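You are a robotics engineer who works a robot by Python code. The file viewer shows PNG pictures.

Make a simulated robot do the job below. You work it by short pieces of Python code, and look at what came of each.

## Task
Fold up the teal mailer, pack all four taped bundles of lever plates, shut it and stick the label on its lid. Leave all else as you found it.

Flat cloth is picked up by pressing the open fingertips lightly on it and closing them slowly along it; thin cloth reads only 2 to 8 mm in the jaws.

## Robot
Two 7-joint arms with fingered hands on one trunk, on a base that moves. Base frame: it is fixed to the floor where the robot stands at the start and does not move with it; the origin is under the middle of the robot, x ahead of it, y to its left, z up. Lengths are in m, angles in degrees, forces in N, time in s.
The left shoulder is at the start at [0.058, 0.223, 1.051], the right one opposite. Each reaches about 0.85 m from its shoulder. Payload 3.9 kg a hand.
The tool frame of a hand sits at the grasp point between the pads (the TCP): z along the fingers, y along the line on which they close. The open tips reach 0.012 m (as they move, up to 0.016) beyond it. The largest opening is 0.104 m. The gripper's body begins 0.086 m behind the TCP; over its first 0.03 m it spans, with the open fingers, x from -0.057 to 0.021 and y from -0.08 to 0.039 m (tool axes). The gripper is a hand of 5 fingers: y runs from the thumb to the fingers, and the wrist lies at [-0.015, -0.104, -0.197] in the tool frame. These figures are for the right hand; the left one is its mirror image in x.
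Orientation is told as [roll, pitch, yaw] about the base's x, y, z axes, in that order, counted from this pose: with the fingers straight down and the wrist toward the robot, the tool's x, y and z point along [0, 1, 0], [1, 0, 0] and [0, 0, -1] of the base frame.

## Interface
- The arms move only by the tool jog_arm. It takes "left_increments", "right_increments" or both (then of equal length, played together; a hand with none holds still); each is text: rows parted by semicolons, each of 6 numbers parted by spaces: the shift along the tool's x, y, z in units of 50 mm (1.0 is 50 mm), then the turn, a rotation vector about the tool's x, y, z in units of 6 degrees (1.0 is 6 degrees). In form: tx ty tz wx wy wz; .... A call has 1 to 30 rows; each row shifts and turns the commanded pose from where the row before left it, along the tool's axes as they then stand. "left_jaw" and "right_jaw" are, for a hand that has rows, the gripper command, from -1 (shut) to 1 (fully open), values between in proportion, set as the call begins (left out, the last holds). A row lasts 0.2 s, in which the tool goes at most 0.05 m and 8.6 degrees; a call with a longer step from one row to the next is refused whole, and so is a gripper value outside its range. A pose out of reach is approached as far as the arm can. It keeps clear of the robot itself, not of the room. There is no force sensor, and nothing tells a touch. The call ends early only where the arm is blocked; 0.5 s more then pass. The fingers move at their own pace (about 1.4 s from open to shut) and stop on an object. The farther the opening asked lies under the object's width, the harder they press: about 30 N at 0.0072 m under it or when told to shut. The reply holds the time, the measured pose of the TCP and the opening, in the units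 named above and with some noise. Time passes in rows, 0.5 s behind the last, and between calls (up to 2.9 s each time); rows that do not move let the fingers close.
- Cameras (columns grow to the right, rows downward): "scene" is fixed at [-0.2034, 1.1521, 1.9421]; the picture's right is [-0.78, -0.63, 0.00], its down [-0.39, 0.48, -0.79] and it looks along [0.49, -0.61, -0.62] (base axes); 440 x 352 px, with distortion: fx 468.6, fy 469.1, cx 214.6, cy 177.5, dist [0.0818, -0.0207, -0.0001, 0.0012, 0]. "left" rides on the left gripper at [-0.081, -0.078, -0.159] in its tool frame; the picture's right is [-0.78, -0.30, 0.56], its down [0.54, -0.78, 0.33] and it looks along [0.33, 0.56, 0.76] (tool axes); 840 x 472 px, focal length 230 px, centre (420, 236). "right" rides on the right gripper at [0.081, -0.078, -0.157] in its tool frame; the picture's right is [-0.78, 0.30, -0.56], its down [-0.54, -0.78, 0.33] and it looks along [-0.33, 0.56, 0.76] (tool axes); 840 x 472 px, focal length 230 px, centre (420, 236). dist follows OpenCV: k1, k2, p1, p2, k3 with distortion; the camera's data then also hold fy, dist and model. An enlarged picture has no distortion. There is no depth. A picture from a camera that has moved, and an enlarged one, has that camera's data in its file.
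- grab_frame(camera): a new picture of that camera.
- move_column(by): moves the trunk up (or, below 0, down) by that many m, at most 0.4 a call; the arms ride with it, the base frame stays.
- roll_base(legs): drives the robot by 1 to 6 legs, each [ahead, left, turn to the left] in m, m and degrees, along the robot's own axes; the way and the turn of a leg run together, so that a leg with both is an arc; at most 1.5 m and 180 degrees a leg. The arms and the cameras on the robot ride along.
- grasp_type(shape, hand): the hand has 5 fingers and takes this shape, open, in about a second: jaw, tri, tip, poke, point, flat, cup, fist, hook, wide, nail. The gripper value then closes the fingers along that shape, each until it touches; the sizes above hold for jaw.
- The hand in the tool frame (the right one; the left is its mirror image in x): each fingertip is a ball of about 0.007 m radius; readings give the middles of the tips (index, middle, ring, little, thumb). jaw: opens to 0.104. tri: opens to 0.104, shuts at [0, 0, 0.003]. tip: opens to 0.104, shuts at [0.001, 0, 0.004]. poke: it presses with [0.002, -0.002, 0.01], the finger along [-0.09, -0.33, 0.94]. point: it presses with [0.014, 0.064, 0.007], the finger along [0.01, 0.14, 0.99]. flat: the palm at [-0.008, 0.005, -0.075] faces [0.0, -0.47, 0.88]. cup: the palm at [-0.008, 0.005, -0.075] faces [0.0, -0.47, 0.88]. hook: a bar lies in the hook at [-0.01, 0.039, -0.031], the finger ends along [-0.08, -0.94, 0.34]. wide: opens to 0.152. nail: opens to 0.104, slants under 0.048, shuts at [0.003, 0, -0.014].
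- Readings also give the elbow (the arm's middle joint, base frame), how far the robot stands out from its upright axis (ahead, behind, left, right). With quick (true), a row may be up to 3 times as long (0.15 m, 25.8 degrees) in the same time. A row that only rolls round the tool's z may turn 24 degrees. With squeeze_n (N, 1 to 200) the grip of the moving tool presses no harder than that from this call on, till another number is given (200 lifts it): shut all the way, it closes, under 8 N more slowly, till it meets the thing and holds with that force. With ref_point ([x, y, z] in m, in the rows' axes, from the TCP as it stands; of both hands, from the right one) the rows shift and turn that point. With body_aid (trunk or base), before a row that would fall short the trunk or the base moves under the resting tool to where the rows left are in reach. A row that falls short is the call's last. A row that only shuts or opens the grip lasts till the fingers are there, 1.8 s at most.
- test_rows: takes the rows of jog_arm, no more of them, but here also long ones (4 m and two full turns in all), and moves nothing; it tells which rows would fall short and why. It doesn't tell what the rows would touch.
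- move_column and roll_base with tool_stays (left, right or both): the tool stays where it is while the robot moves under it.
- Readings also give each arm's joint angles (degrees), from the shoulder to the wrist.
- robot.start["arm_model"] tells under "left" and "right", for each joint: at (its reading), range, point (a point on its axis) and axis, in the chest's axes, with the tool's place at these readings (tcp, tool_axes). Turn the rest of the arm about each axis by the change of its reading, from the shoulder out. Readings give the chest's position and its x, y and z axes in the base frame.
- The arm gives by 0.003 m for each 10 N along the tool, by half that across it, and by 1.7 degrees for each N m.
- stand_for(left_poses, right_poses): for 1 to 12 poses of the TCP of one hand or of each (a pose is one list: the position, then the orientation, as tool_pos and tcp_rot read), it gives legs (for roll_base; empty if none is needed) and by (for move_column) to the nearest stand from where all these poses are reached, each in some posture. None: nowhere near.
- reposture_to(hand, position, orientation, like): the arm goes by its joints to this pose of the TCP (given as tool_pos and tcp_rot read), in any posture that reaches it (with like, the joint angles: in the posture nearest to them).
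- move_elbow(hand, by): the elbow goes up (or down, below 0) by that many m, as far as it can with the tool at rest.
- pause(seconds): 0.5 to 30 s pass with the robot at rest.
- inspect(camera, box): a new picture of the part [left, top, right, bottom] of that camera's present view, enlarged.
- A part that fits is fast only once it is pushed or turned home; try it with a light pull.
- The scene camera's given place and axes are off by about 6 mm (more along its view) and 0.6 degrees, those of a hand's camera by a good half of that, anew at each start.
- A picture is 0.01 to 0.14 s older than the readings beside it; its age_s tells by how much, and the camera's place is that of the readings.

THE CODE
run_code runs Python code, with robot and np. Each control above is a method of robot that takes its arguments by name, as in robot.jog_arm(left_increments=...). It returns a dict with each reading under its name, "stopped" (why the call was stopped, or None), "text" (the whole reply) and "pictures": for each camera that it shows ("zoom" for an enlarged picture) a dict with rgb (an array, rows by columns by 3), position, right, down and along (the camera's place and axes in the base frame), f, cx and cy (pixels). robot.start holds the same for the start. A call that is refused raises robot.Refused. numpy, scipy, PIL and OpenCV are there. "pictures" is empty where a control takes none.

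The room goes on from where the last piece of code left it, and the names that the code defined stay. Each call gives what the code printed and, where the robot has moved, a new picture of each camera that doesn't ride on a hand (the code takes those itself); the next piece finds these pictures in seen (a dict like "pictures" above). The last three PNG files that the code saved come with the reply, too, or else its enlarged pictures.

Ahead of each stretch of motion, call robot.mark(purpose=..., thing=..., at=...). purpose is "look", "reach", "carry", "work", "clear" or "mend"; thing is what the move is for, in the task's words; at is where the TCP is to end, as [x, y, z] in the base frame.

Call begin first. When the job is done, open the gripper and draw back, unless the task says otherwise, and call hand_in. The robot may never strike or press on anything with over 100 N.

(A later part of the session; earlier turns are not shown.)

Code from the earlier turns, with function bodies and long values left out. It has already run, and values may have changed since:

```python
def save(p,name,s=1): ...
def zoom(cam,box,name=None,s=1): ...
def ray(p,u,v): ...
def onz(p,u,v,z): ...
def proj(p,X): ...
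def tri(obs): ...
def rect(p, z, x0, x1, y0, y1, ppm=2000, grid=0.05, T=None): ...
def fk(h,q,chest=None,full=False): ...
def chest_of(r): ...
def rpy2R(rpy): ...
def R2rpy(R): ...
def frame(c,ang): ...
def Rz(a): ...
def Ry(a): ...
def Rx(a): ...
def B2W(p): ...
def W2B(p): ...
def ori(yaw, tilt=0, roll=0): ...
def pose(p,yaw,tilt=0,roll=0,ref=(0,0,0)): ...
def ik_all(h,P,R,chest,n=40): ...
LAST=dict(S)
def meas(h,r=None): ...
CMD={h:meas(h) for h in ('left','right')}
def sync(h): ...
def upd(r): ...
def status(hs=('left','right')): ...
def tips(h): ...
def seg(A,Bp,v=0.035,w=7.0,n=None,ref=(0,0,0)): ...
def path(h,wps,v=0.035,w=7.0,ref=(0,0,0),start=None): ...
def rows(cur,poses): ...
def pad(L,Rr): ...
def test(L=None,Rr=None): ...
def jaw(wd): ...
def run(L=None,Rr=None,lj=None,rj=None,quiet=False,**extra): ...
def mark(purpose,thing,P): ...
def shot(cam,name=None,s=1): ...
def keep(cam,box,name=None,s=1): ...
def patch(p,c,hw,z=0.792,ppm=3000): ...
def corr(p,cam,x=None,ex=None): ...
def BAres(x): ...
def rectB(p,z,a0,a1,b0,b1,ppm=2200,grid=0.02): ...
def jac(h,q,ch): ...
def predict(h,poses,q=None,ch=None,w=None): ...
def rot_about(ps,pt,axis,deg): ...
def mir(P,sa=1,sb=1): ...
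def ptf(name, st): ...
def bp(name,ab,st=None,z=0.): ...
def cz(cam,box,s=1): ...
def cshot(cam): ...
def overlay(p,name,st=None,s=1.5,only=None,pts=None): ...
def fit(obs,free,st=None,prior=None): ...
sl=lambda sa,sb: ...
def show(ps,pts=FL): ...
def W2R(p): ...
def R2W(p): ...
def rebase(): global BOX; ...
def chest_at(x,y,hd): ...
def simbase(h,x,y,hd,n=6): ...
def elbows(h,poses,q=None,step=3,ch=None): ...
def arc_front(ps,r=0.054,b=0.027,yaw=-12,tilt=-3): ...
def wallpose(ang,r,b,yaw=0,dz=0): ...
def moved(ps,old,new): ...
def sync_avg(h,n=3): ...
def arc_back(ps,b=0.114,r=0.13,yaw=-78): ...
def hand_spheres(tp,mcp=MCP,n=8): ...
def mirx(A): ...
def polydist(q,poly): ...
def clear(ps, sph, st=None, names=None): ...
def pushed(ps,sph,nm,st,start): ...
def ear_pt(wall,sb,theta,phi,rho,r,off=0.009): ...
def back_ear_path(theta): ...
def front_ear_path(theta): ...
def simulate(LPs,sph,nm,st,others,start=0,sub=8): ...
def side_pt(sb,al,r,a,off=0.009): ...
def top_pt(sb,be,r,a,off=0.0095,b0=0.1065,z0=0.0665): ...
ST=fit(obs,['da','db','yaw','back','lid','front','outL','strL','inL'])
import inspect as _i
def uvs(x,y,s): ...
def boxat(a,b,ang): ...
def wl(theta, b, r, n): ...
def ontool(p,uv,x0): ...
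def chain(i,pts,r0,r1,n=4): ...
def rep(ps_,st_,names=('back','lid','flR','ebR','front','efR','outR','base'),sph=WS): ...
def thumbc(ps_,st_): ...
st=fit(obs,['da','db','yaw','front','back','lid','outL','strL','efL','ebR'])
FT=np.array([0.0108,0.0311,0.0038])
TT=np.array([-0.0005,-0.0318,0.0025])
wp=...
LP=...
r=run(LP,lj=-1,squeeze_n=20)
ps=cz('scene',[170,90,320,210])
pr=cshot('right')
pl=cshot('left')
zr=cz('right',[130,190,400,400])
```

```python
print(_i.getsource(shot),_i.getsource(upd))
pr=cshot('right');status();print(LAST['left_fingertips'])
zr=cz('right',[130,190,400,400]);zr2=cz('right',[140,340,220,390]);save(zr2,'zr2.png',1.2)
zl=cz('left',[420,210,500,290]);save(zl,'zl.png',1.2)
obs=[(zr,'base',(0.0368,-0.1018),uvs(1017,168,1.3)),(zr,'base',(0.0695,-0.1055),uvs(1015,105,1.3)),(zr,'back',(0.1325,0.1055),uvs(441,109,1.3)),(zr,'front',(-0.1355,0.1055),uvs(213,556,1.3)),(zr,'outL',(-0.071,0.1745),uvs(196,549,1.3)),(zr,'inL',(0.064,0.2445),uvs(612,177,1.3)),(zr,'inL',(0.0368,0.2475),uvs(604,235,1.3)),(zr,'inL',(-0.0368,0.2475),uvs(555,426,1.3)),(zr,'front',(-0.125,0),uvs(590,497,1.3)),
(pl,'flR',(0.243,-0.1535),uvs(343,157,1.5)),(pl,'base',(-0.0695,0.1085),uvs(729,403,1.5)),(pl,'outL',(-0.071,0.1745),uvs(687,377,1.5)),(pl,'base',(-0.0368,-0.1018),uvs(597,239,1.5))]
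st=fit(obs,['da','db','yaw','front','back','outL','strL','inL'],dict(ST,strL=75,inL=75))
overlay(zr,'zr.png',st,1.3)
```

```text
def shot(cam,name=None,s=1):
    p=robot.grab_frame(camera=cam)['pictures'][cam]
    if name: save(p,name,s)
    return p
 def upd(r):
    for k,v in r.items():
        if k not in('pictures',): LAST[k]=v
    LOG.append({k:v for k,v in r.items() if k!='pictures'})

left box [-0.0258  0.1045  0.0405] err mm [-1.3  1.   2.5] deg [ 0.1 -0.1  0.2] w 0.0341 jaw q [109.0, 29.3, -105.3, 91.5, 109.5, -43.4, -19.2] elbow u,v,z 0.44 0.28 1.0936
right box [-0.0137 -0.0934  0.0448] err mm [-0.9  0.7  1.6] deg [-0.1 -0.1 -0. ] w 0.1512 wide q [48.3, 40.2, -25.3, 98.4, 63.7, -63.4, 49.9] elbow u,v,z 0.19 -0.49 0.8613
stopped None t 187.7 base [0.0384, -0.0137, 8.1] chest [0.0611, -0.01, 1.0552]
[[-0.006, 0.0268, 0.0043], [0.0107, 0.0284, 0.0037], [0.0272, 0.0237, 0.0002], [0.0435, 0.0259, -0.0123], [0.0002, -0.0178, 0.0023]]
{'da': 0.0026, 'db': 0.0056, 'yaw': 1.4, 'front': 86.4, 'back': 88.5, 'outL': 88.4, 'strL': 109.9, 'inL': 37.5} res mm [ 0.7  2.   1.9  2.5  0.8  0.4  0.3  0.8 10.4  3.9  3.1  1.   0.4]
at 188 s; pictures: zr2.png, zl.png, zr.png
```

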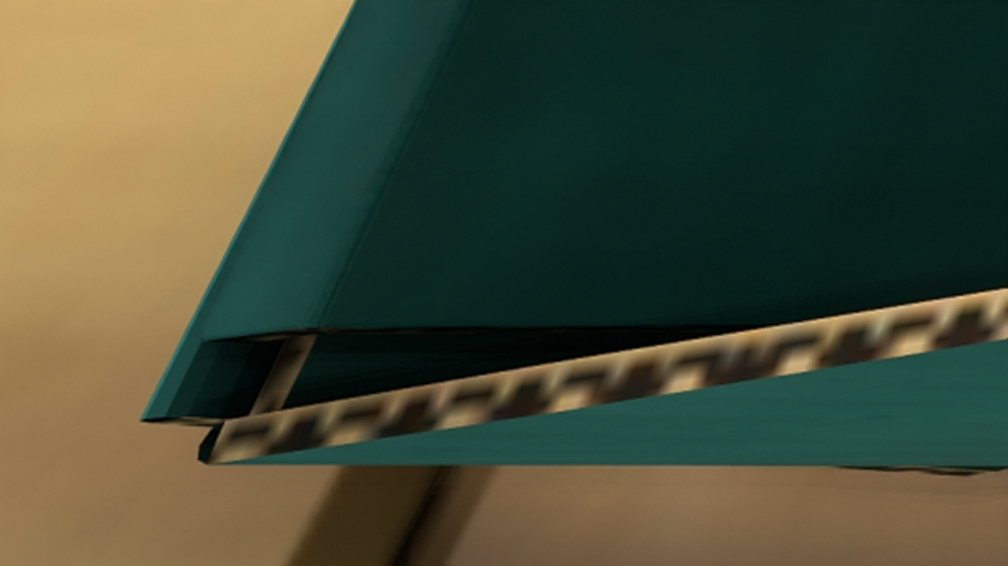

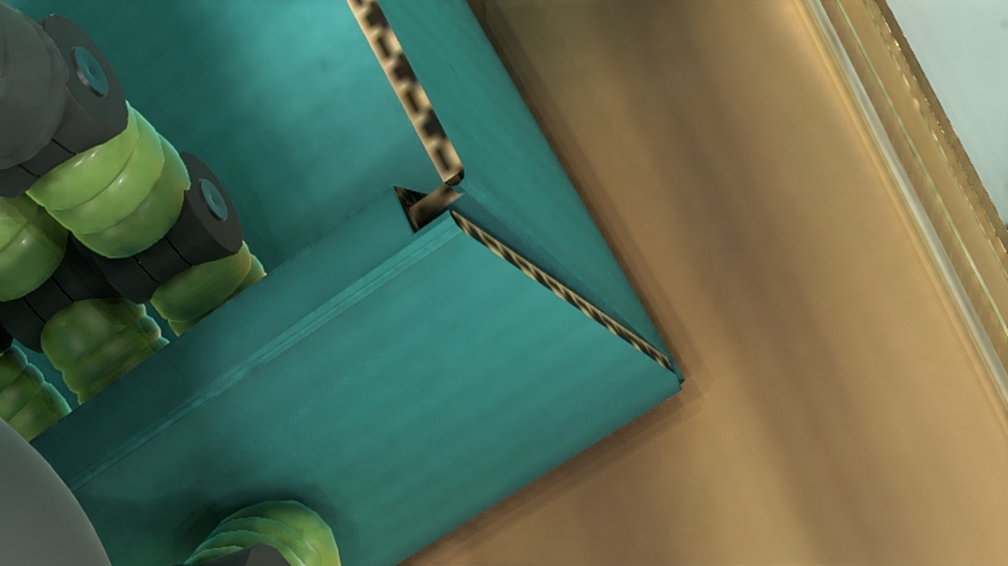

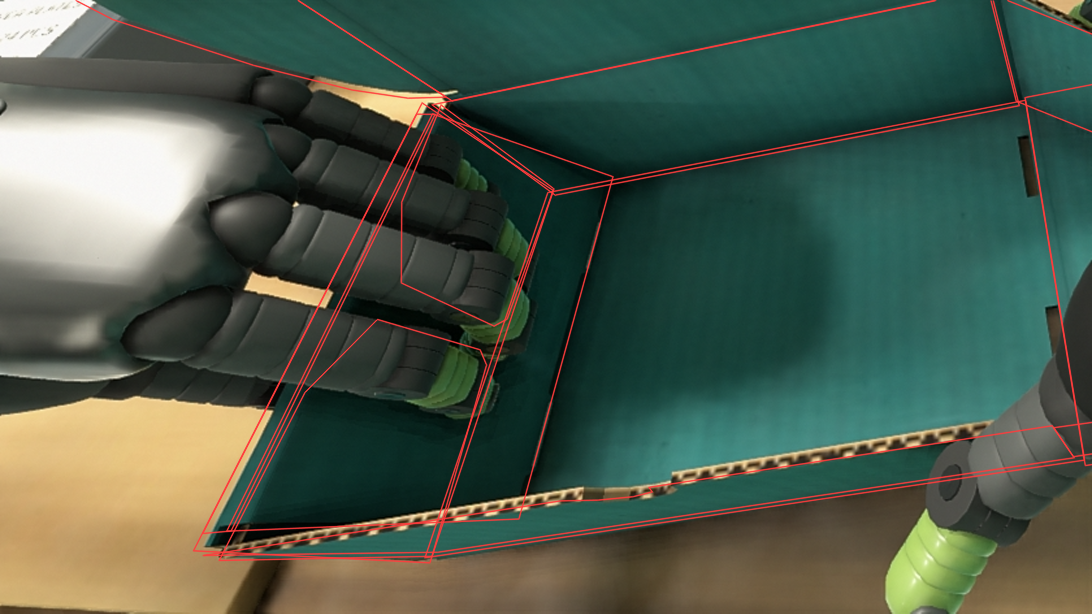

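```python
r=robot.grab_frame(camera='right');print(r['text'])
print(r.keys())
zr=cz('right',[210,240,330,390]);save(zr,'zr.png',1.3)
zr=cz('right',[130,190,400,400]);save(zr,'zr0.png',1.3)
```

```text
taken
dict_keys(['stopped', 'text', 'taken', 'pictures'])
at 188 s; pictures: zr.png, zr0.png
```

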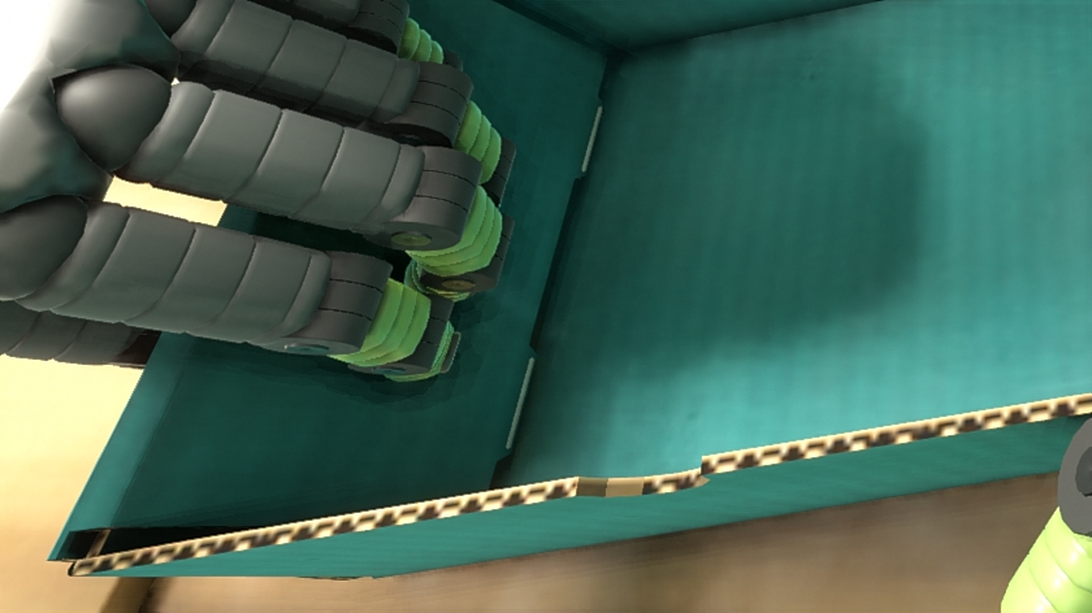

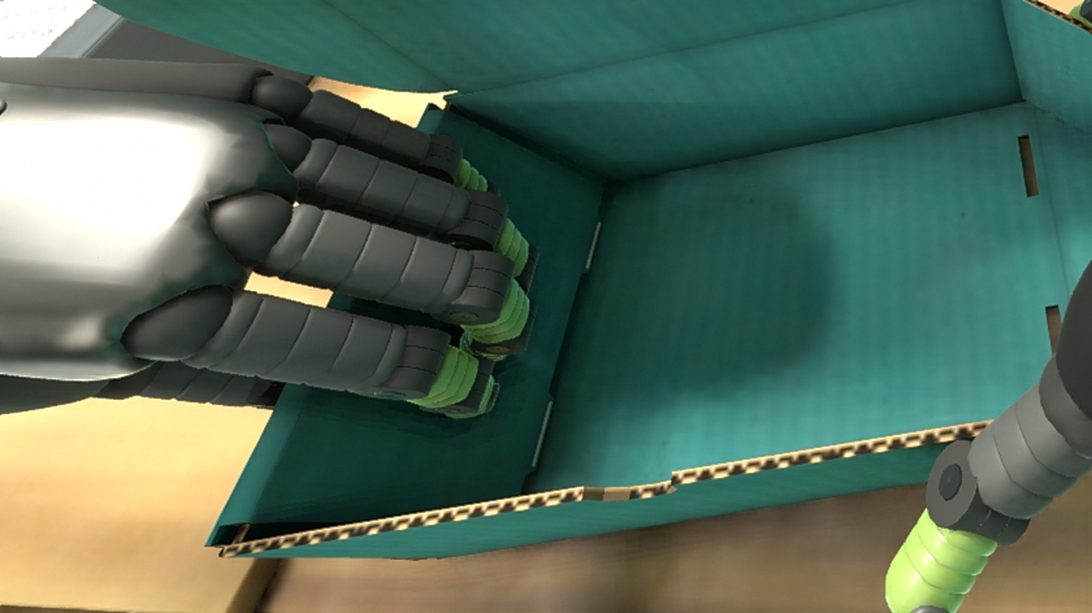

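```python
r=run([CMD['left']],lj=-1,squeeze_n=25)
print(r['text'].split('left_tool_pos')[0]);print(LAST['left_fingertips']);status(['right']);print(tips('left').round(4))
zr=cz('right',[210,240,330,390]);save(zr,'zr.png',1.3)
zl=cz('left',[400,190,520,310]);save(zl,'zl.png',1.2)
```

```text
left box [-0.0259  0.1041  0.0406] err mm [-1.4  0.6  2.6] deg [ 0.  -0.2  0.2] w 0.0233 jaw q [109.0, 29.3, -105.3, 91.5, 109.5, -43.3, -19.2] elbow u,v,z 0.44 0.28 1.0936
stopped None t 189.2 base [0.0384, -0.0137, 8.1] chest [0.0611, -0.0101, 1.0553]
time_s: 189.2

[[-0.0053, 0.0209, 0.0037], [0.0109, 0.0214, 0.0023], [0.0264, 0.0197, -0.0001], [0.0429, 0.0202, -0.012], [0.0004, -0.0093, 0.0015]]
right box [-0.0138 -0.0936  0.0449] err mm [-1.   0.5  1.7] deg [-0.1 -0.1 -0. ] w 0.152 wide q [48.2, 40.2, -25.3, 98.5, 63.7, -63.4, 50.0] elbow u,v,z 0.19 -0.49 0.8613
stopped None t 189.2 base [0.0384, -0.0137, 8.1] chest [0.0611, -0.0101, 1.0553]
[[-0.0311  0.0832  0.0369]
 [-0.0149  0.0828  0.0383]
 [ 0.0006  0.0845  0.0408]
 [ 0.017   0.0841  0.0527]
 [-0.0255  0.1134  0.0391]]
at 189 s; pictures: scene, zr.png, zl.png
```

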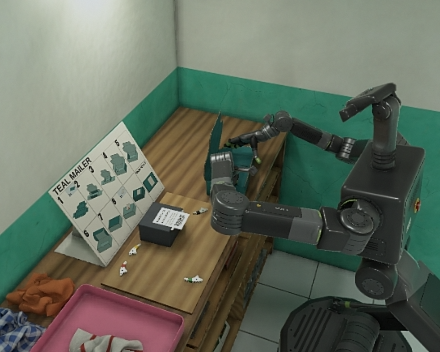

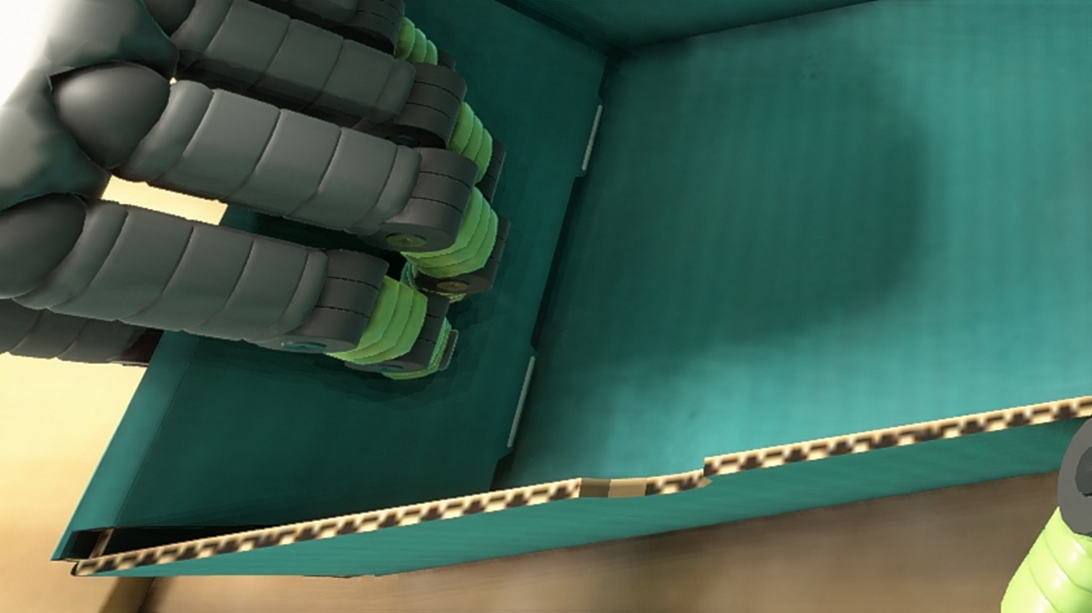

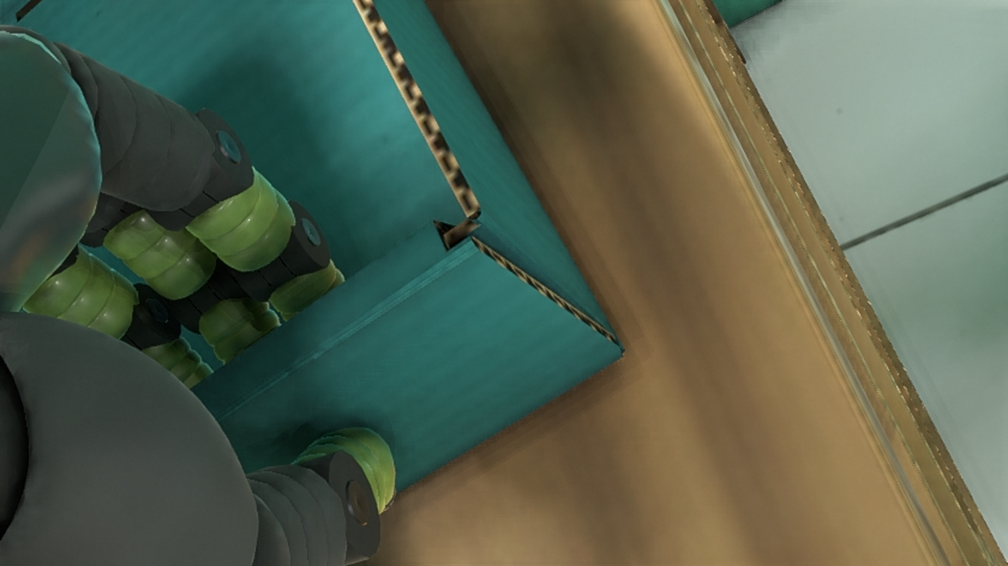

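```python
pr=cshot('right');pl=cshot('left');z0=cz('right',[130,190,400,400]);zt=cz('right',[255,300,305,350]);save(zt,'zt.png',1.2)
obs=[(z0,'base',(0.0368,-0.1018),uvs(1029,165,1.3)),(z0,'base',(0.0695,-0.1055),uvs(1026,101,1.3)),(zr,'front',(-0.1355,0.1055),uvs(76,569,1.3)),(zr,'outL',(-0.071,0.1745),uvs(52,560,1.3)),
(zl,'base',(-0.0695,0.1085),uvs(621,350,1.2)),(zl,'outL',(-0.071,0.1745),uvs(477,240,1.2)),(zl,'front',(-0.1355,0.1055),uvs(473,215,1.2)),(zl,'strL',(-0.067,0.1805),uvs(435,223,1.2)),(zr,'strL',(-0.067,0.1805),uvs(112,529,1.3)),
(zr,'inL',(0.064,0.2445),uvs(606,55,1.3)),(zr,'inL',(0.0368,0.2475),uvs(593,138,1.3)),(zr,'inL',(-0.0368,0.2475),uvs(521,402,1.3))]
st=fit(obs,['da','db','yaw','front','outL','strL','inL'],dict(ST,strL=85,inL=78))
for nm,p_,uv in [('tabB',zr,(593,138)),('tabF',zr,(521,402))]:
    for z_ in (0.003,0.006,0.01): print(nm,z_,W2B(onz(p_,*uvs(*uv,1.3),0.8+z_)).round(4))
print(bp('inL',(0.0368,0.2475),st),bp('inL',(-0.0368,0.2475),st))
for nm,u1,u2 in [('outer top',(52,560),(477,240)),('strip inner',(112,529),(435,223)),('front top',(76,569),(473,215))]:
    X,e=tri([(zr,*uvs(*u1,1.3)),(zl,*uvs(*u2,1.2))]);print(nm,W2B(X).round(4),e)
overlay(zr,'zr.png',st,1.3);overlay(zl,'zl.png',st,1.2)
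```

```text
{'da': 0.0026, 'db': 0.0, 'yaw': 1.9, 'front': 86.8, 'outL': 90.0, 'strL': 81.1, 'inL': 78.6} res mm [1.3 2.1 0.5 3.  1.3 0.6 1.6 1.1 1.5 0.3 0.2 0.8]
tabB 0.003 [0.0377 0.0834 0.003 ]
tabB 0.006 [0.0358 0.0807 0.006 ]
tabB 0.01 [0.0333 0.0771 0.01  ]
tabF 0.003 [-0.0355  0.0815  0.003 ]
tabF 0.006 [-0.0364  0.0789  0.006 ]
tabF 0.01 [-0.0376  0.0753  0.01  ]
[0.0367 0.0817 0.0049] [-0.0369  0.0792  0.0049]
outer top [-0.0719  0.1062  0.0689] [0.001, 0.001]
strip inner [-0.0673  0.099   0.0674] [0.0005, 0.0005]
front top [-0.0732  0.1017  0.0679] [0.0005, 0.0005]
at 189 s; pictures: zt.png, zr.png, zl.png
```

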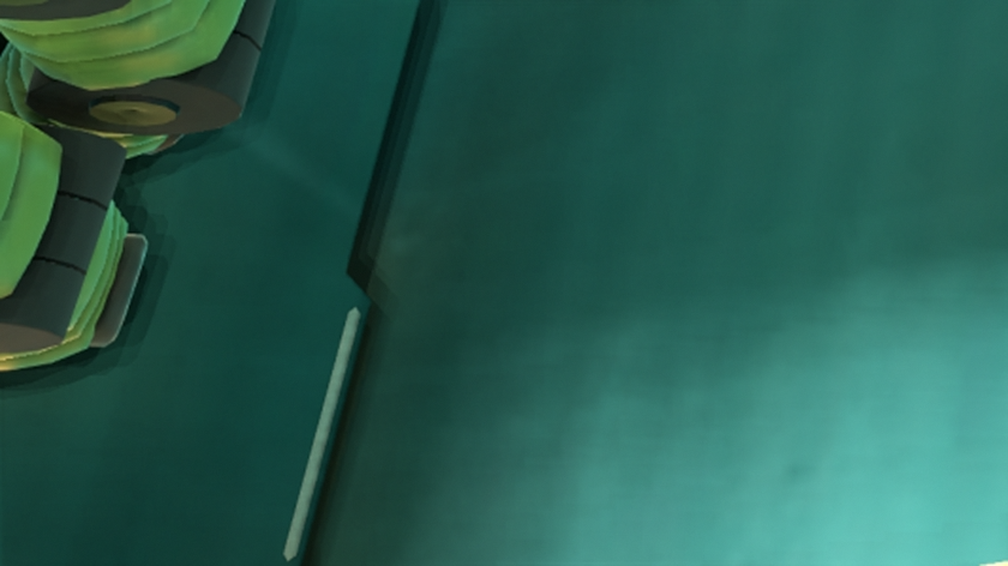

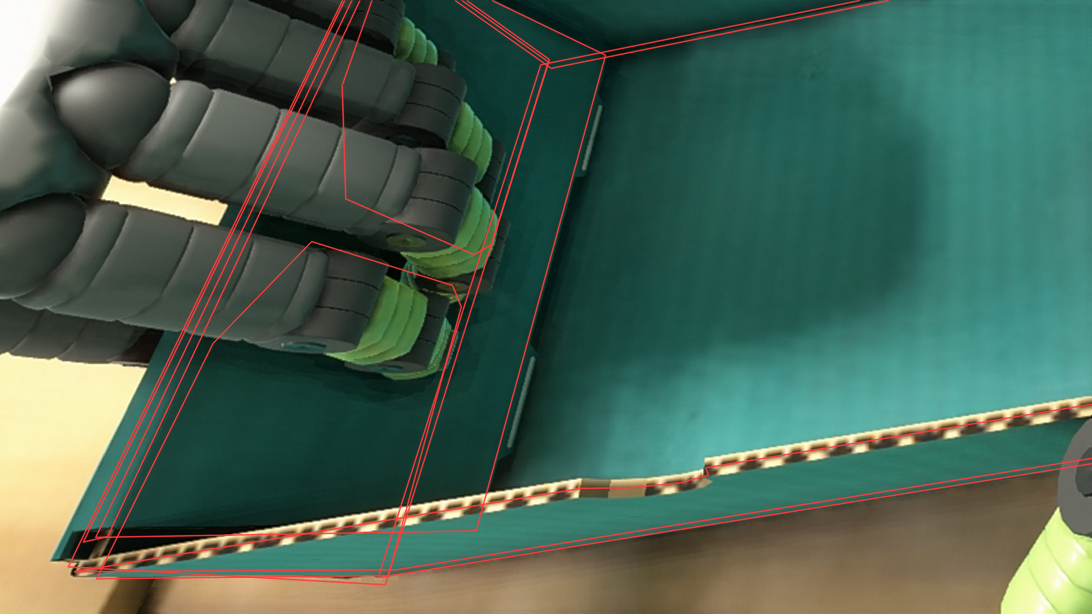

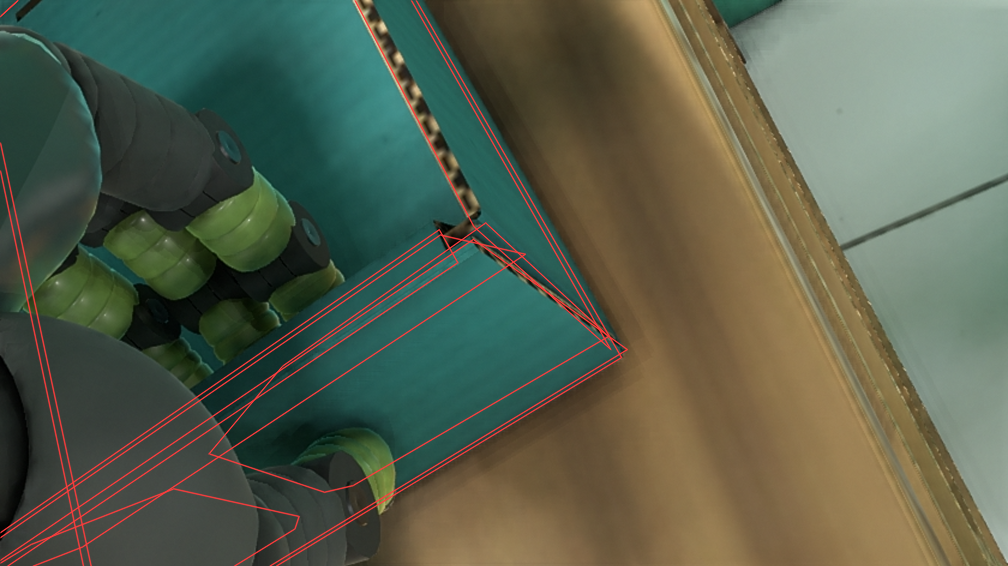

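```python
c=CMD['left'];tp=W2B(c[0]+c[1]@np.array([0,-0.003,0.002]))
LP=[rot_about(c,tp,(1,0,0),-d_) for d_ in (3.5,7,10,12,12,12)]
show(LP[-1],np.array(LAST['left_fingertips']))
mark('work','left inner wall of the mailer',LP[-1][0])
r=run(LP,lj=-1,squeeze_n=25)
print(r['text'].split('left_tool_pos')[0]);print(LAST['left_fingertips']);print(tips('left').round(4))
zr=cz('right',[210,240,330,390]);save(zr,'zr.png',1.3)
zl=cz('left',[400,190,520,310]);save(zl,'zl.png',1.2)
```

```text
[[-0.03, 0.083, 0.039], [-0.014, 0.083, 0.041], [0.002, 0.085, 0.043], [0.018, 0.087, 0.055], [-0.024, 0.113, 0.035]]
left box [-0.0265  0.106   0.0403] err mm [-2.   2.1  1.7] deg [ 0.3 -0.  -0.1] w 0.0162 jaw q [102.4, 36.4, -100.3, 95.9, 110.8, -34.8, -26.0] elbow u,v,z 0.43 0.32 1.0608
stopped None t 190.7 base [0.0384, -0.0137, 8.1] chest [0.0612, -0.01, 1.0553]
time_s: 190.7

[[-0.0071, 0.0148, 0.0029], [0.0115, 0.0151, 0.002], [0.027, 0.0152, -0.0011], [0.0427, 0.0177, -0.0119], [-0.001, -0.0035, -0.0002]]
[[-0.0336  0.091   0.0405]
 [-0.015   0.0908  0.0414]
 [ 0.0005  0.0913  0.0445]
 [ 0.0162  0.0911  0.0555]
 [-0.0275  0.1095  0.0398]]
at 191 s; pictures: scene, zr.png, zl.png
```

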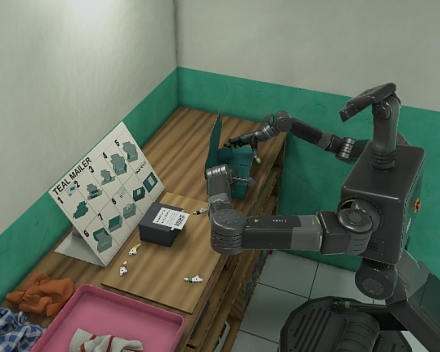

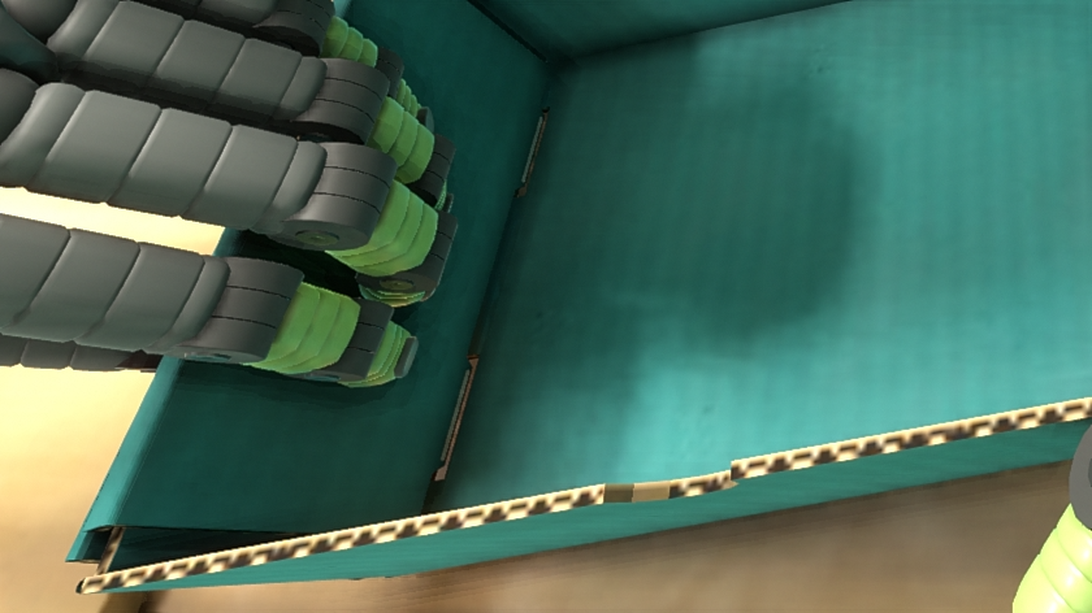

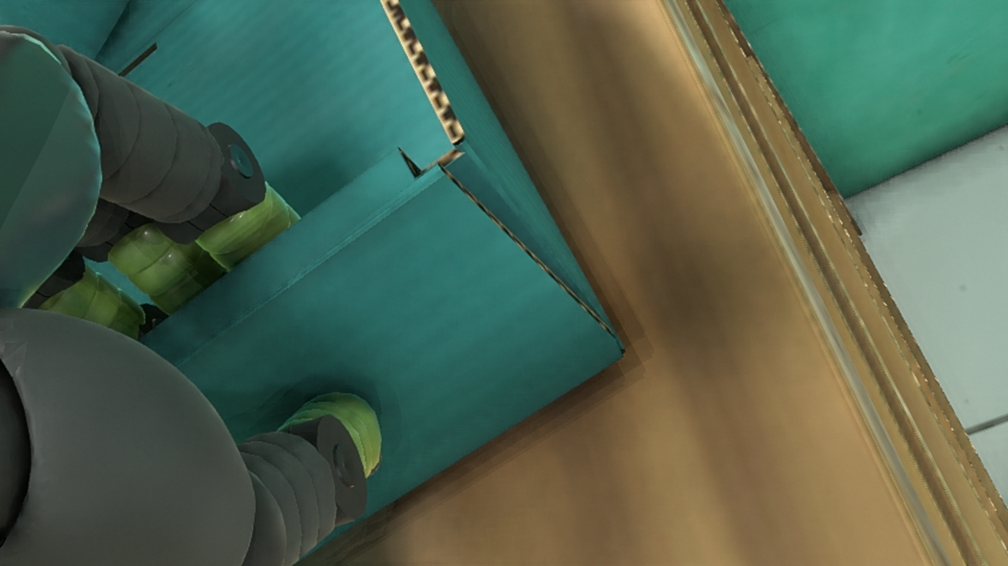

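```python
KN=('time_s','left_','right_','left joints','right joints','trunk travel','robot x','stands out','chest ')
def extra(r): print('EXTRA:',[l for l in r['text'].split('\n') if not l.startswith(KN)])
extra(r)
zt=cz('right',[235,300,295,360]);save(zt,'zt0.png',1.2)
LP=[rot_about(c,tp,(1,0,0),-d_) for d_ in (8,4,0,-4,-7,-7)]
LP=[(p_+[0,0,-0.001],R_) for p_,R_ in LP]
mark('work','left inner wall of the mailer',LP[-1][0])
r=run(LP);extra(r);print(LAST['left_fingertips']);print(tips('left').round(4));status(['right'])
zr=cz('right',[210,240,330,390]);save(zr,'zr.png',1.3)
zt=cz('right',[235,300,295,360]);save(zt,'zt.png',1.2)
```

```text
EXTRA: []
left box [-0.0277  0.105   0.0383] err mm [-3.2  1.8  1.7] deg [-0.1  0.  -0.2] w 0.0104 jaw q [110.5, 24.9, -106.7, 88.2, 109.3, -49.2, -17.2] elbow u,v,z 0.45 0.26 1.1064
stopped None t 193.0 base [0.0384, -0.0137, 8.0] chest [0.0606, -0.0122, 1.0583]
EXTRA: []
[[-0.0048, 0.0136, 0.0027], [0.0102, 0.0148, 0.0034], [0.0269, 0.0128, -0.001], [0.0422, 0.0145, -0.0128], [0.0001, -0.0054, 0.0015]]
[[-0.0325  0.0919  0.034 ]
 [-0.0175  0.0907  0.0331]
 [-0.0008  0.0921  0.0378]
 [ 0.0145  0.089   0.0493]
 [-0.0276  0.1106  0.0375]]
right box [-0.0139 -0.0936  0.0449] err mm [-1.1  0.5  1.7] deg [-0.1  0.   0.1] w 0.1517 wide q [48.0, 40.1, -25.4, 98.2, 63.6, -63.2, 49.7] elbow u,v,z 0.19 -0.49 0.8636
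stopped None t 193.0 base [0.0384, -0.0137, 8.0] chest [0.0606, -0.0122, 1.0583]
at 193 s; pictures: scene, zt0.png, zr.png, zt.png
```

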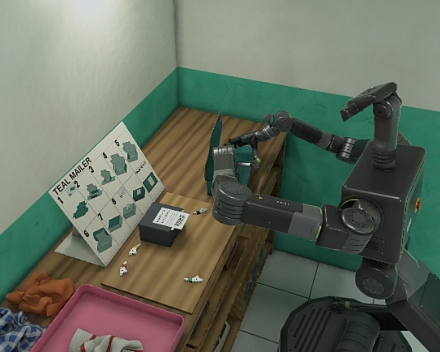

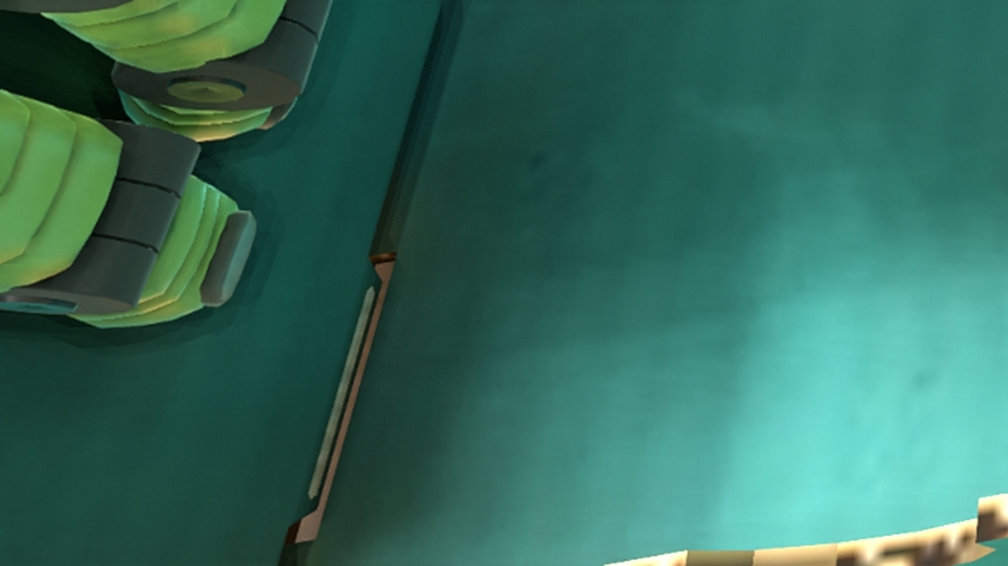

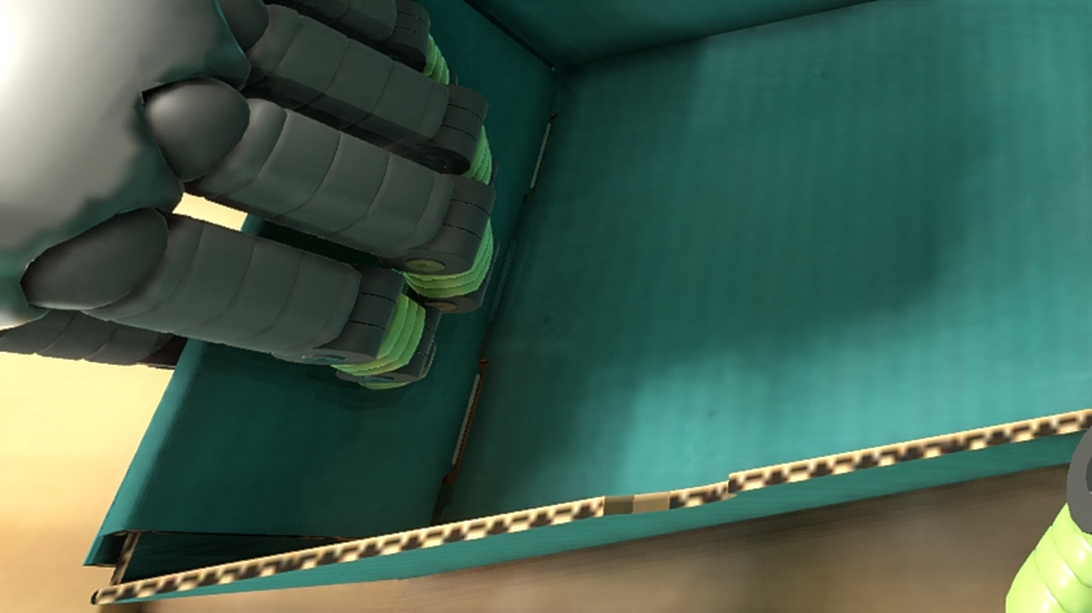

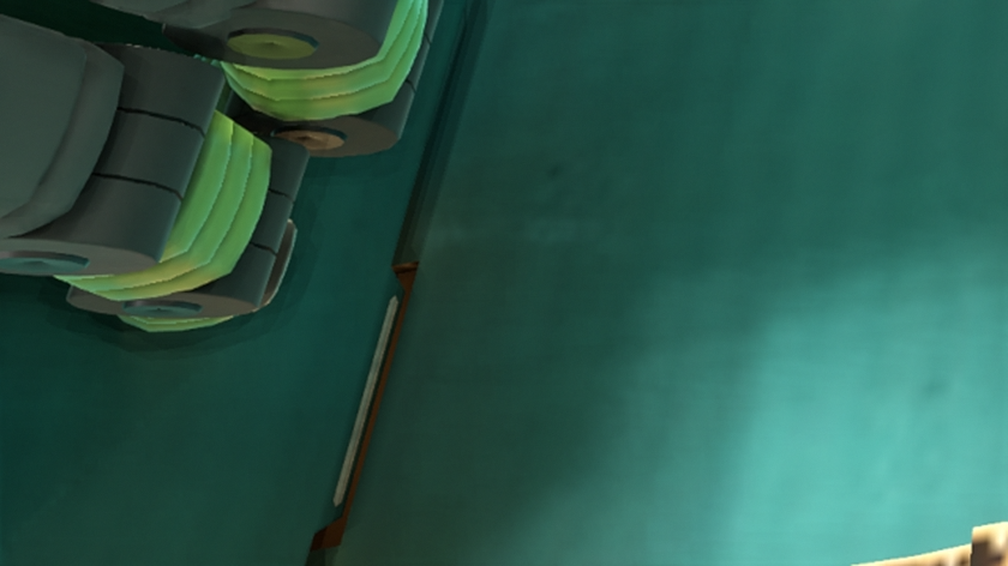

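```python
print(r['text'])
zl=cz('left',[410,200,510,300]);save(zl,'zl.png',1.2)
zc=cz('right',[140,340,220,390]);save(zc,'zc.png',1.2)
zb=cz('right',[210,195,310,290]);save(zb,'zb.png',1.2)
```

```text
time_s: 193.0
left_tool_pos: [0.5628, 0.0737, 0.8383]
left_tcp_rot: [0.0, 6.9, -65.8]
left_gripper_width: 0.0104
left_shape: jaw
left_fingertips: [[-0.0048, 0.0136, 0.0027], [0.0102, 0.0148, 0.0034], [0.0269, 0.0128, -0.001], [0.0422, 0.0145, -0.0128], [0.0001, -0.0054, 0.0015]]
left_joint angles: [110.5, 24.9, -106.7, 88.2, 109.3, -49.2, -17.2]
left_elbow: [0.3463, 0.3801, 1.1064]
right_tool_pos: [0.6573, -0.1016, 0.8449]
right_tcp_rot: [44.9, 3.5, 2.7]
right_gripper_width: 0.1517
right_shape: wide
right_fingertips: [[0.0056, 0.082, -0.0139], [-0.0114, 0.0828, -0.0122], [-0.0283, 0.0838, -0.0172], [-0.0467, 0.077, -0.0377], [-0.0003, -0.0839, -0.0147]]
right_joint angles: [48.0, 40.1, -25.4, 98.2, 63.6, -63.2, 49.7]
right_elbow: [0.3327, -0.405, 0.8636]
left joints allow a turn about the tool's z of: [90.0, -190.0]
trunk travel left (down, up): [-0.175, 0.216]
robot x, y, heading: [0.0384, -0.0137, 8.0]
stands out: [0.693, 0.423, 0.417, 0.507]
chest position: [0.0606, -0.0122, 1.0583]
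chest axes: [[0.976, 0.1399, -0.1668], [-0.1417, 0.9899, 0.001], [0.1653, 0.0227, 0.986]]
at 193 s; pictures: zl.png, zc.png, zb.png
```

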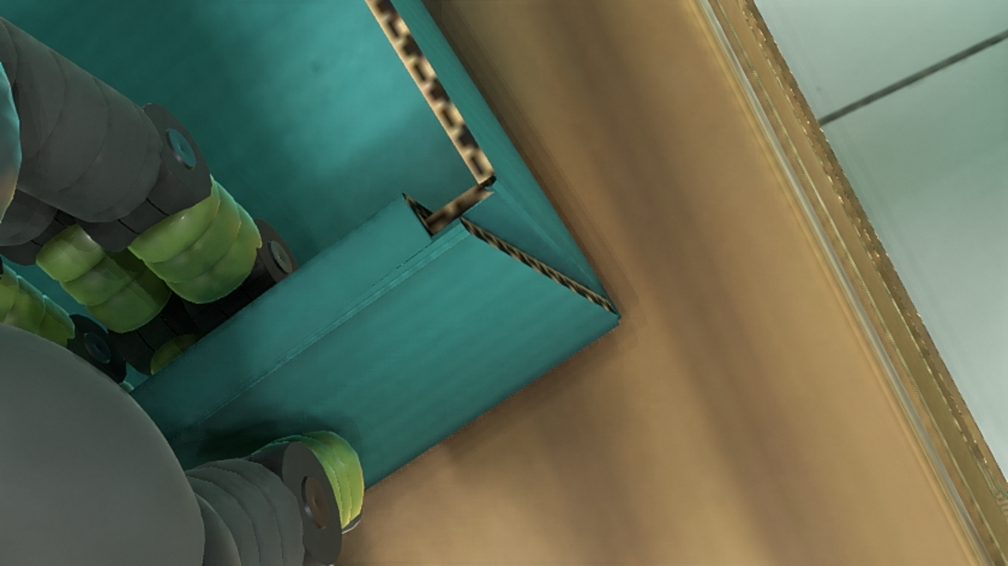

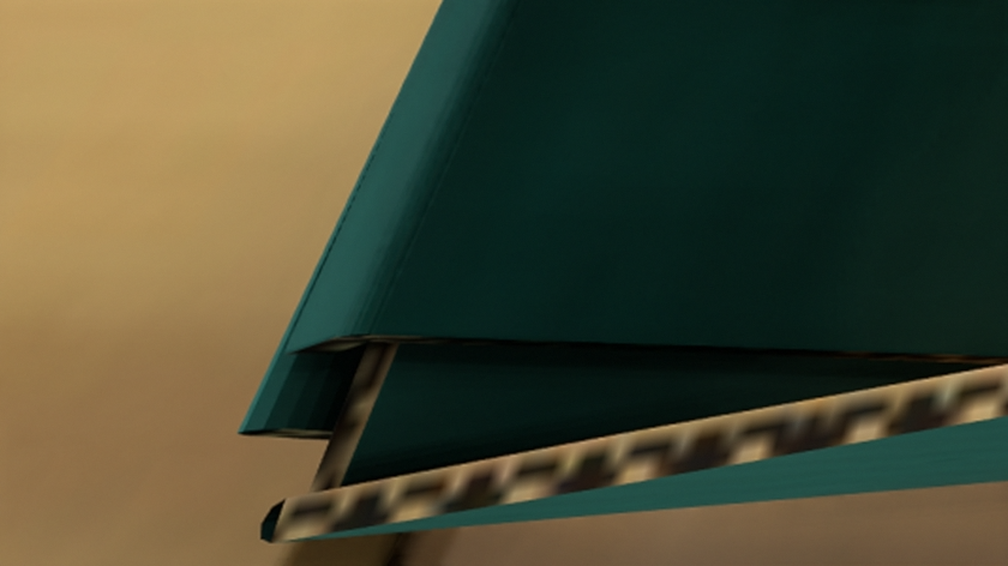

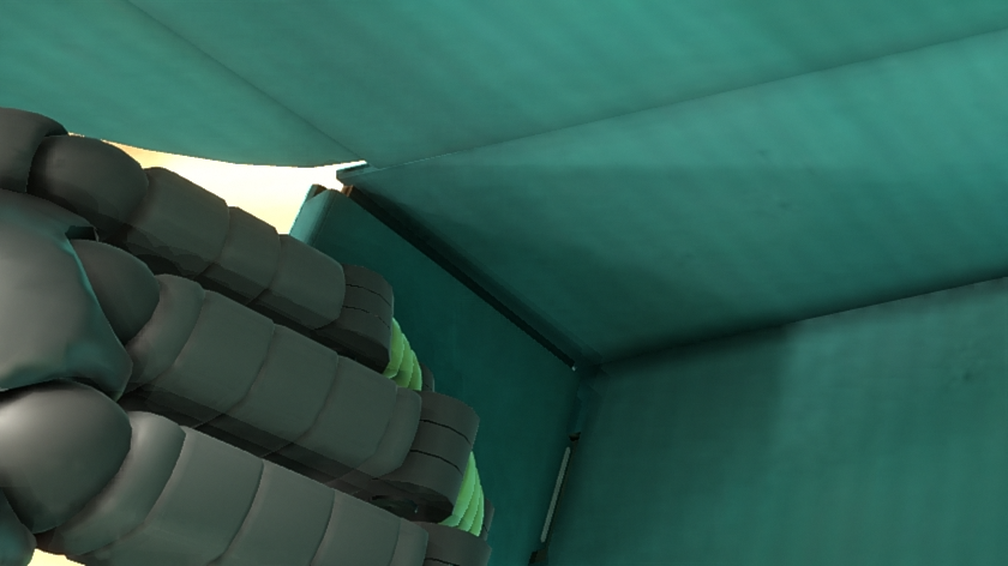

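```python
for nm,u1,u2 in [('outer top',(239,433),(460,220)),('strip outer',(289,351),(431,238)),('strip inner',(368,337),(404,196)),('front top outer',(277,541),(496,178)),('front top inner',(285,498),(478,183))]:
    X,e=tri([(zc,*uvs(*u1,1.2)),(zl,*uvs(*u2,1.2))]);print(nm,W2B(X).round(4),e)
print('base corner',W2B(onz(zl,*uvs(620,320,1.2),0.8)).round(4))
print('slotF',W2B(onz(zt,*uvs(417,263,1.2),0.8025)).round(4),W2B(onz(zt,*uvs(340,546,1.2),0.8025)).round(4))
for z_ in (0.0,0.002,0.004,0.006): print(z_,'wall edge',W2B(onz(zt,*uvs(394,266,1.2),0.8+z_)).round(4),'tab end',W2B(onz(zt,*uvs(403,285,1.2),0.8+z_)).round(4))
zt2=cz('right',[262,325,284,347]);save(zt2,'zt2.png',1.2)
```

```text
outer top [-0.073   0.1023  0.0664] [0.0006, 0.0006]
strip outer [-0.0686  0.1021  0.066 ] [0.0006, 0.0006]
strip inner [-0.0683  0.0956  0.0667] [0.0005, 0.0005]
front top outer [-0.0789  0.099   0.0637] [0.0005, 0.0005]
front top inner [-0.0767  0.0987  0.0647] [0.0006, 0.0006]
base corner [-0.0725  0.1031  0.    ]
slotF [-0.0241  0.095   0.0025] [-0.0527  0.0934  0.0025]
0.0 wall edge [-0.0232  0.1002  0.    ] tab end [-0.0255  0.0983  0.    ]
0.002 wall edge [-0.0239  0.0983  0.002 ] tab end [-0.0262  0.0964  0.002 ]
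0.004 wall edge [-0.0246  0.0964  0.004 ] tab end [-0.0269  0.0945  0.004 ]
0.006 wall edge [-0.0253  0.0945  0.006 ] tab end [-0.0275  0.0926  0.006 ]
at 193 s; pictures: zt2.png
```

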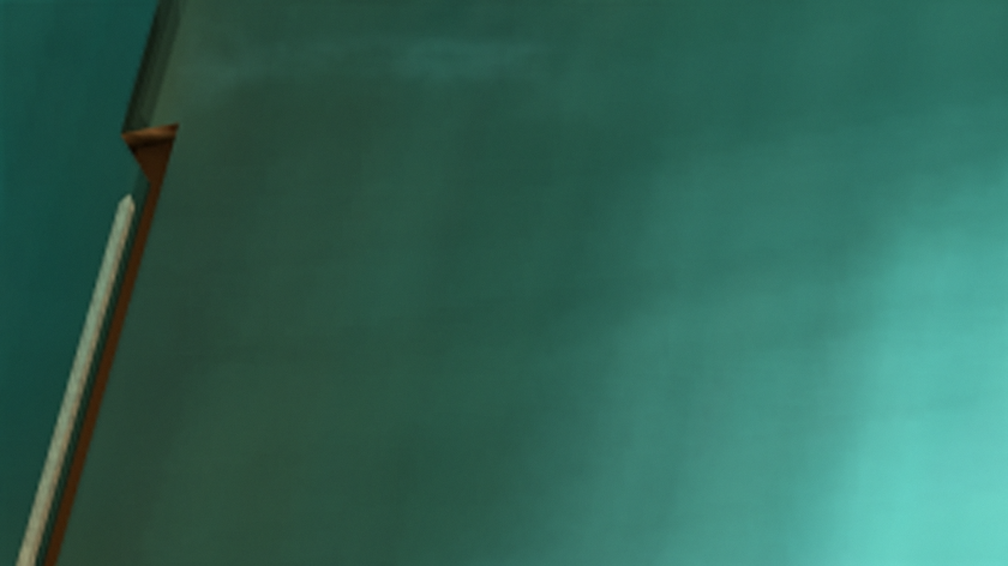

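```python
c2=CMD['left']
LP=[(c2[0]+[0,0,-d_],c2[1]) for d_ in (0.003,0.006,0.009,0.012,0.012)]
mark('work','left inner wall of the mailer',LP[-1][0])
r=run(LP);extra(r);print(LAST['left_fingertips']);print(tips('left').round(4));status(['right'])
zr=cz('right',[210,240,330,390]);save(zr,'zr.png',1.3)
zt2=cz('right',[255,320,295,360]);save(zt2,'zt2.png',1.2)
zc=cz('right',[140,340,220,390]);save(zc,'zc.png',1.2)
```

```text
left box [-0.0264  0.1045  0.0369] err mm [-1.9  1.2 12.3] deg [-0.6 -0.1 -0.2] w 0.0117 jaw q [109.9, 25.0, -106.5, 87.9, 108.8, -48.8, -17.4] elbow u,v,z 0.44 0.25 1.1007
stopped None t 194.5 base [0.0384, -0.0136, 8.1] chest [0.0579, -0.0126, 1.0592]
EXTRA: []
[[-0.0048, 0.0136, 0.0027], [0.0102, 0.0148, 0.0034], [0.0269, 0.0128, -0.001], [0.0422, 0.0145, -0.0128], [-0.0003, -0.0047, 0.0011]]
[[-0.0312  0.0913  0.0327]
 [-0.0162  0.0901  0.0319]
 [ 0.0005  0.0916  0.0365]
 [ 0.0157  0.0885  0.0481]
 [-0.0267  0.1093  0.0363]]
right box [-0.0133 -0.0925  0.0459] err mm [-0.5  1.6  2.7] deg [-0.2 -0.   0.1] w 0.1516 wide q [48.1, 39.9, -25.5, 97.8, 63.7, -63.1, 49.4] elbow u,v,z 0.19 -0.48 0.8628
stopped None t 194.5 base [0.0384, -0.0136, 8.1] chest [0.0579, -0.0126, 1.0592]
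at 195 s; pictures: scene, zr.png, zt2.png, zc.png
```

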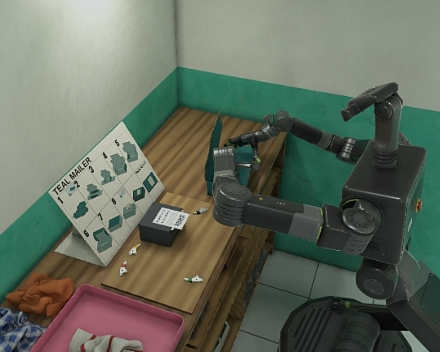

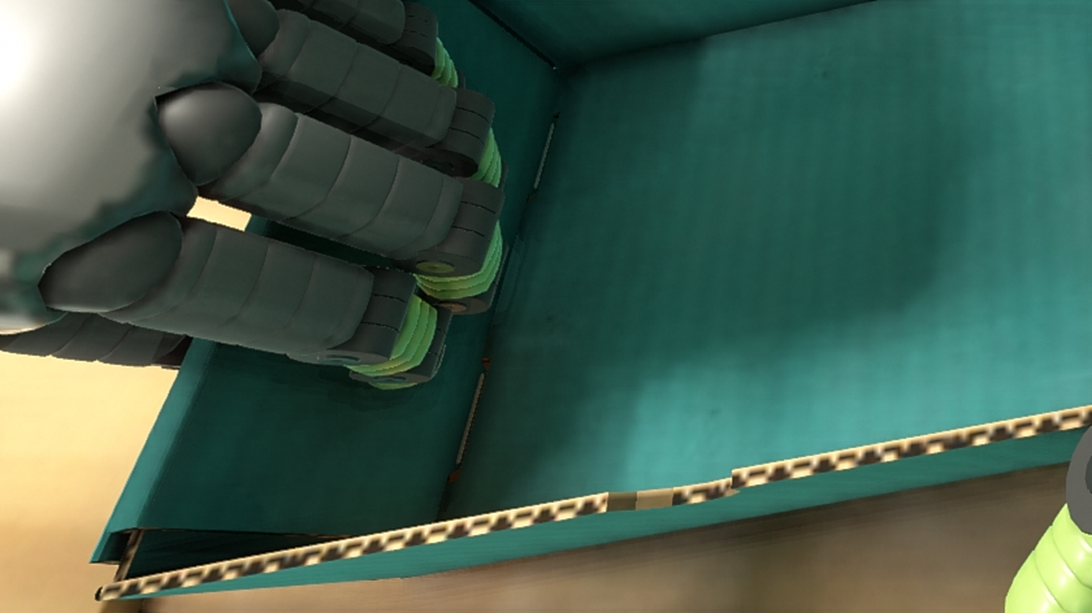

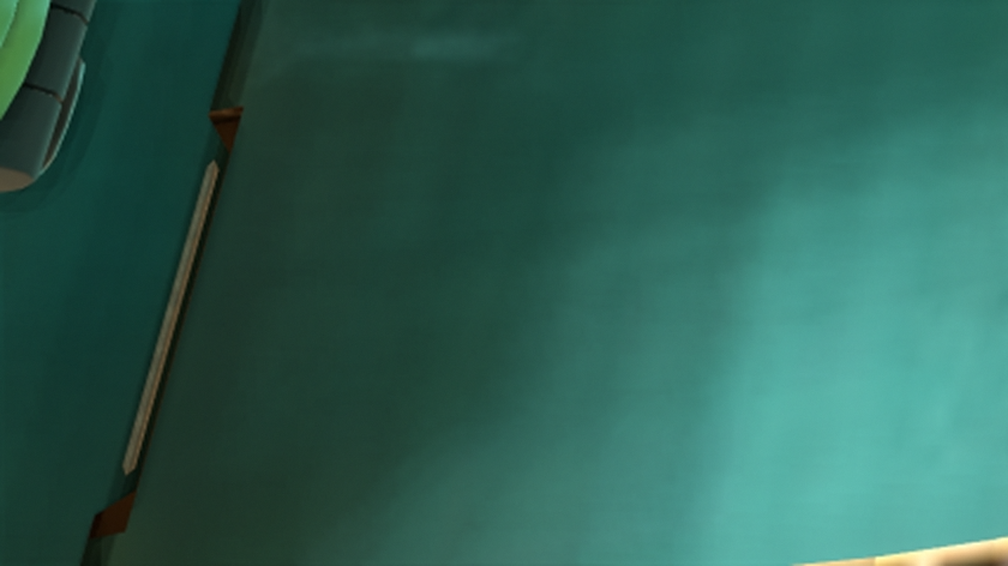

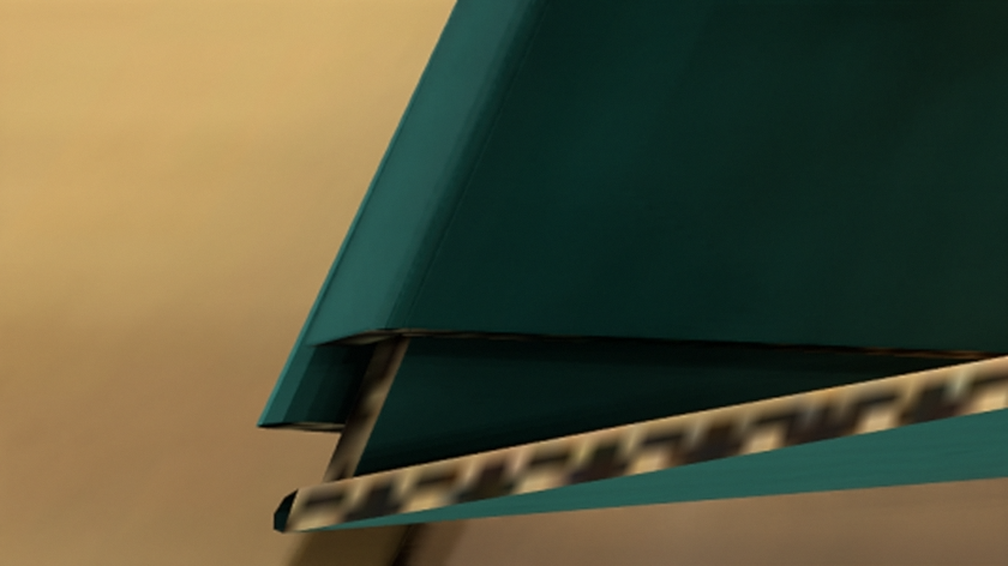

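```python
print('slotF',W2B(onz(zt2,*uvs(243,108,1.2),0.8025)).round(4),W2B(onz(zt2,*uvs(126,530,1.2),0.8025)).round(4))
for z_ in (0.0,0.0025,0.004): print(z_,'wall edge',W2B(onz(zt2,*uvs(211,113,1.2),0.8+z_)).round(4),'band',W2B(onz(zt2,*uvs(213,162,1.2),0.8+z_)).round(4),'tab hidden at',W2B(onz(zt2,*uvs(231,149,1.2),0.8+z_)).round(4))
zl=cz('left',[410,200,510,300]);save(zl,'zl.png',1.2)
zb=cz('right',[260,255,300,295]);save(zb,'zb.png',1.2)
card=cz('left',[0,200,120,330]);save(card,'card.png',1.2)
```

```text
slotF [-0.0246  0.0921  0.0025] [-0.053   0.0907  0.0025]
0.0 wall edge [-0.0238  0.0971  0.    ] band [-0.0275  0.0956  0.    ] tab hidden at [-0.0267  0.0944  0.    ]
0.0025 wall edge [-0.0247  0.0948  0.0025] band [-0.0283  0.0932  0.0025] tab hidden at [-0.0275  0.0921  0.0025]
0.004 wall edge [-0.0252  0.0933  0.004 ] band [-0.0288  0.0918  0.004 ] tab hidden at [-0.0281  0.0906  0.004 ]
at 195 s; pictures: zl.png, zb.png, card.png
```

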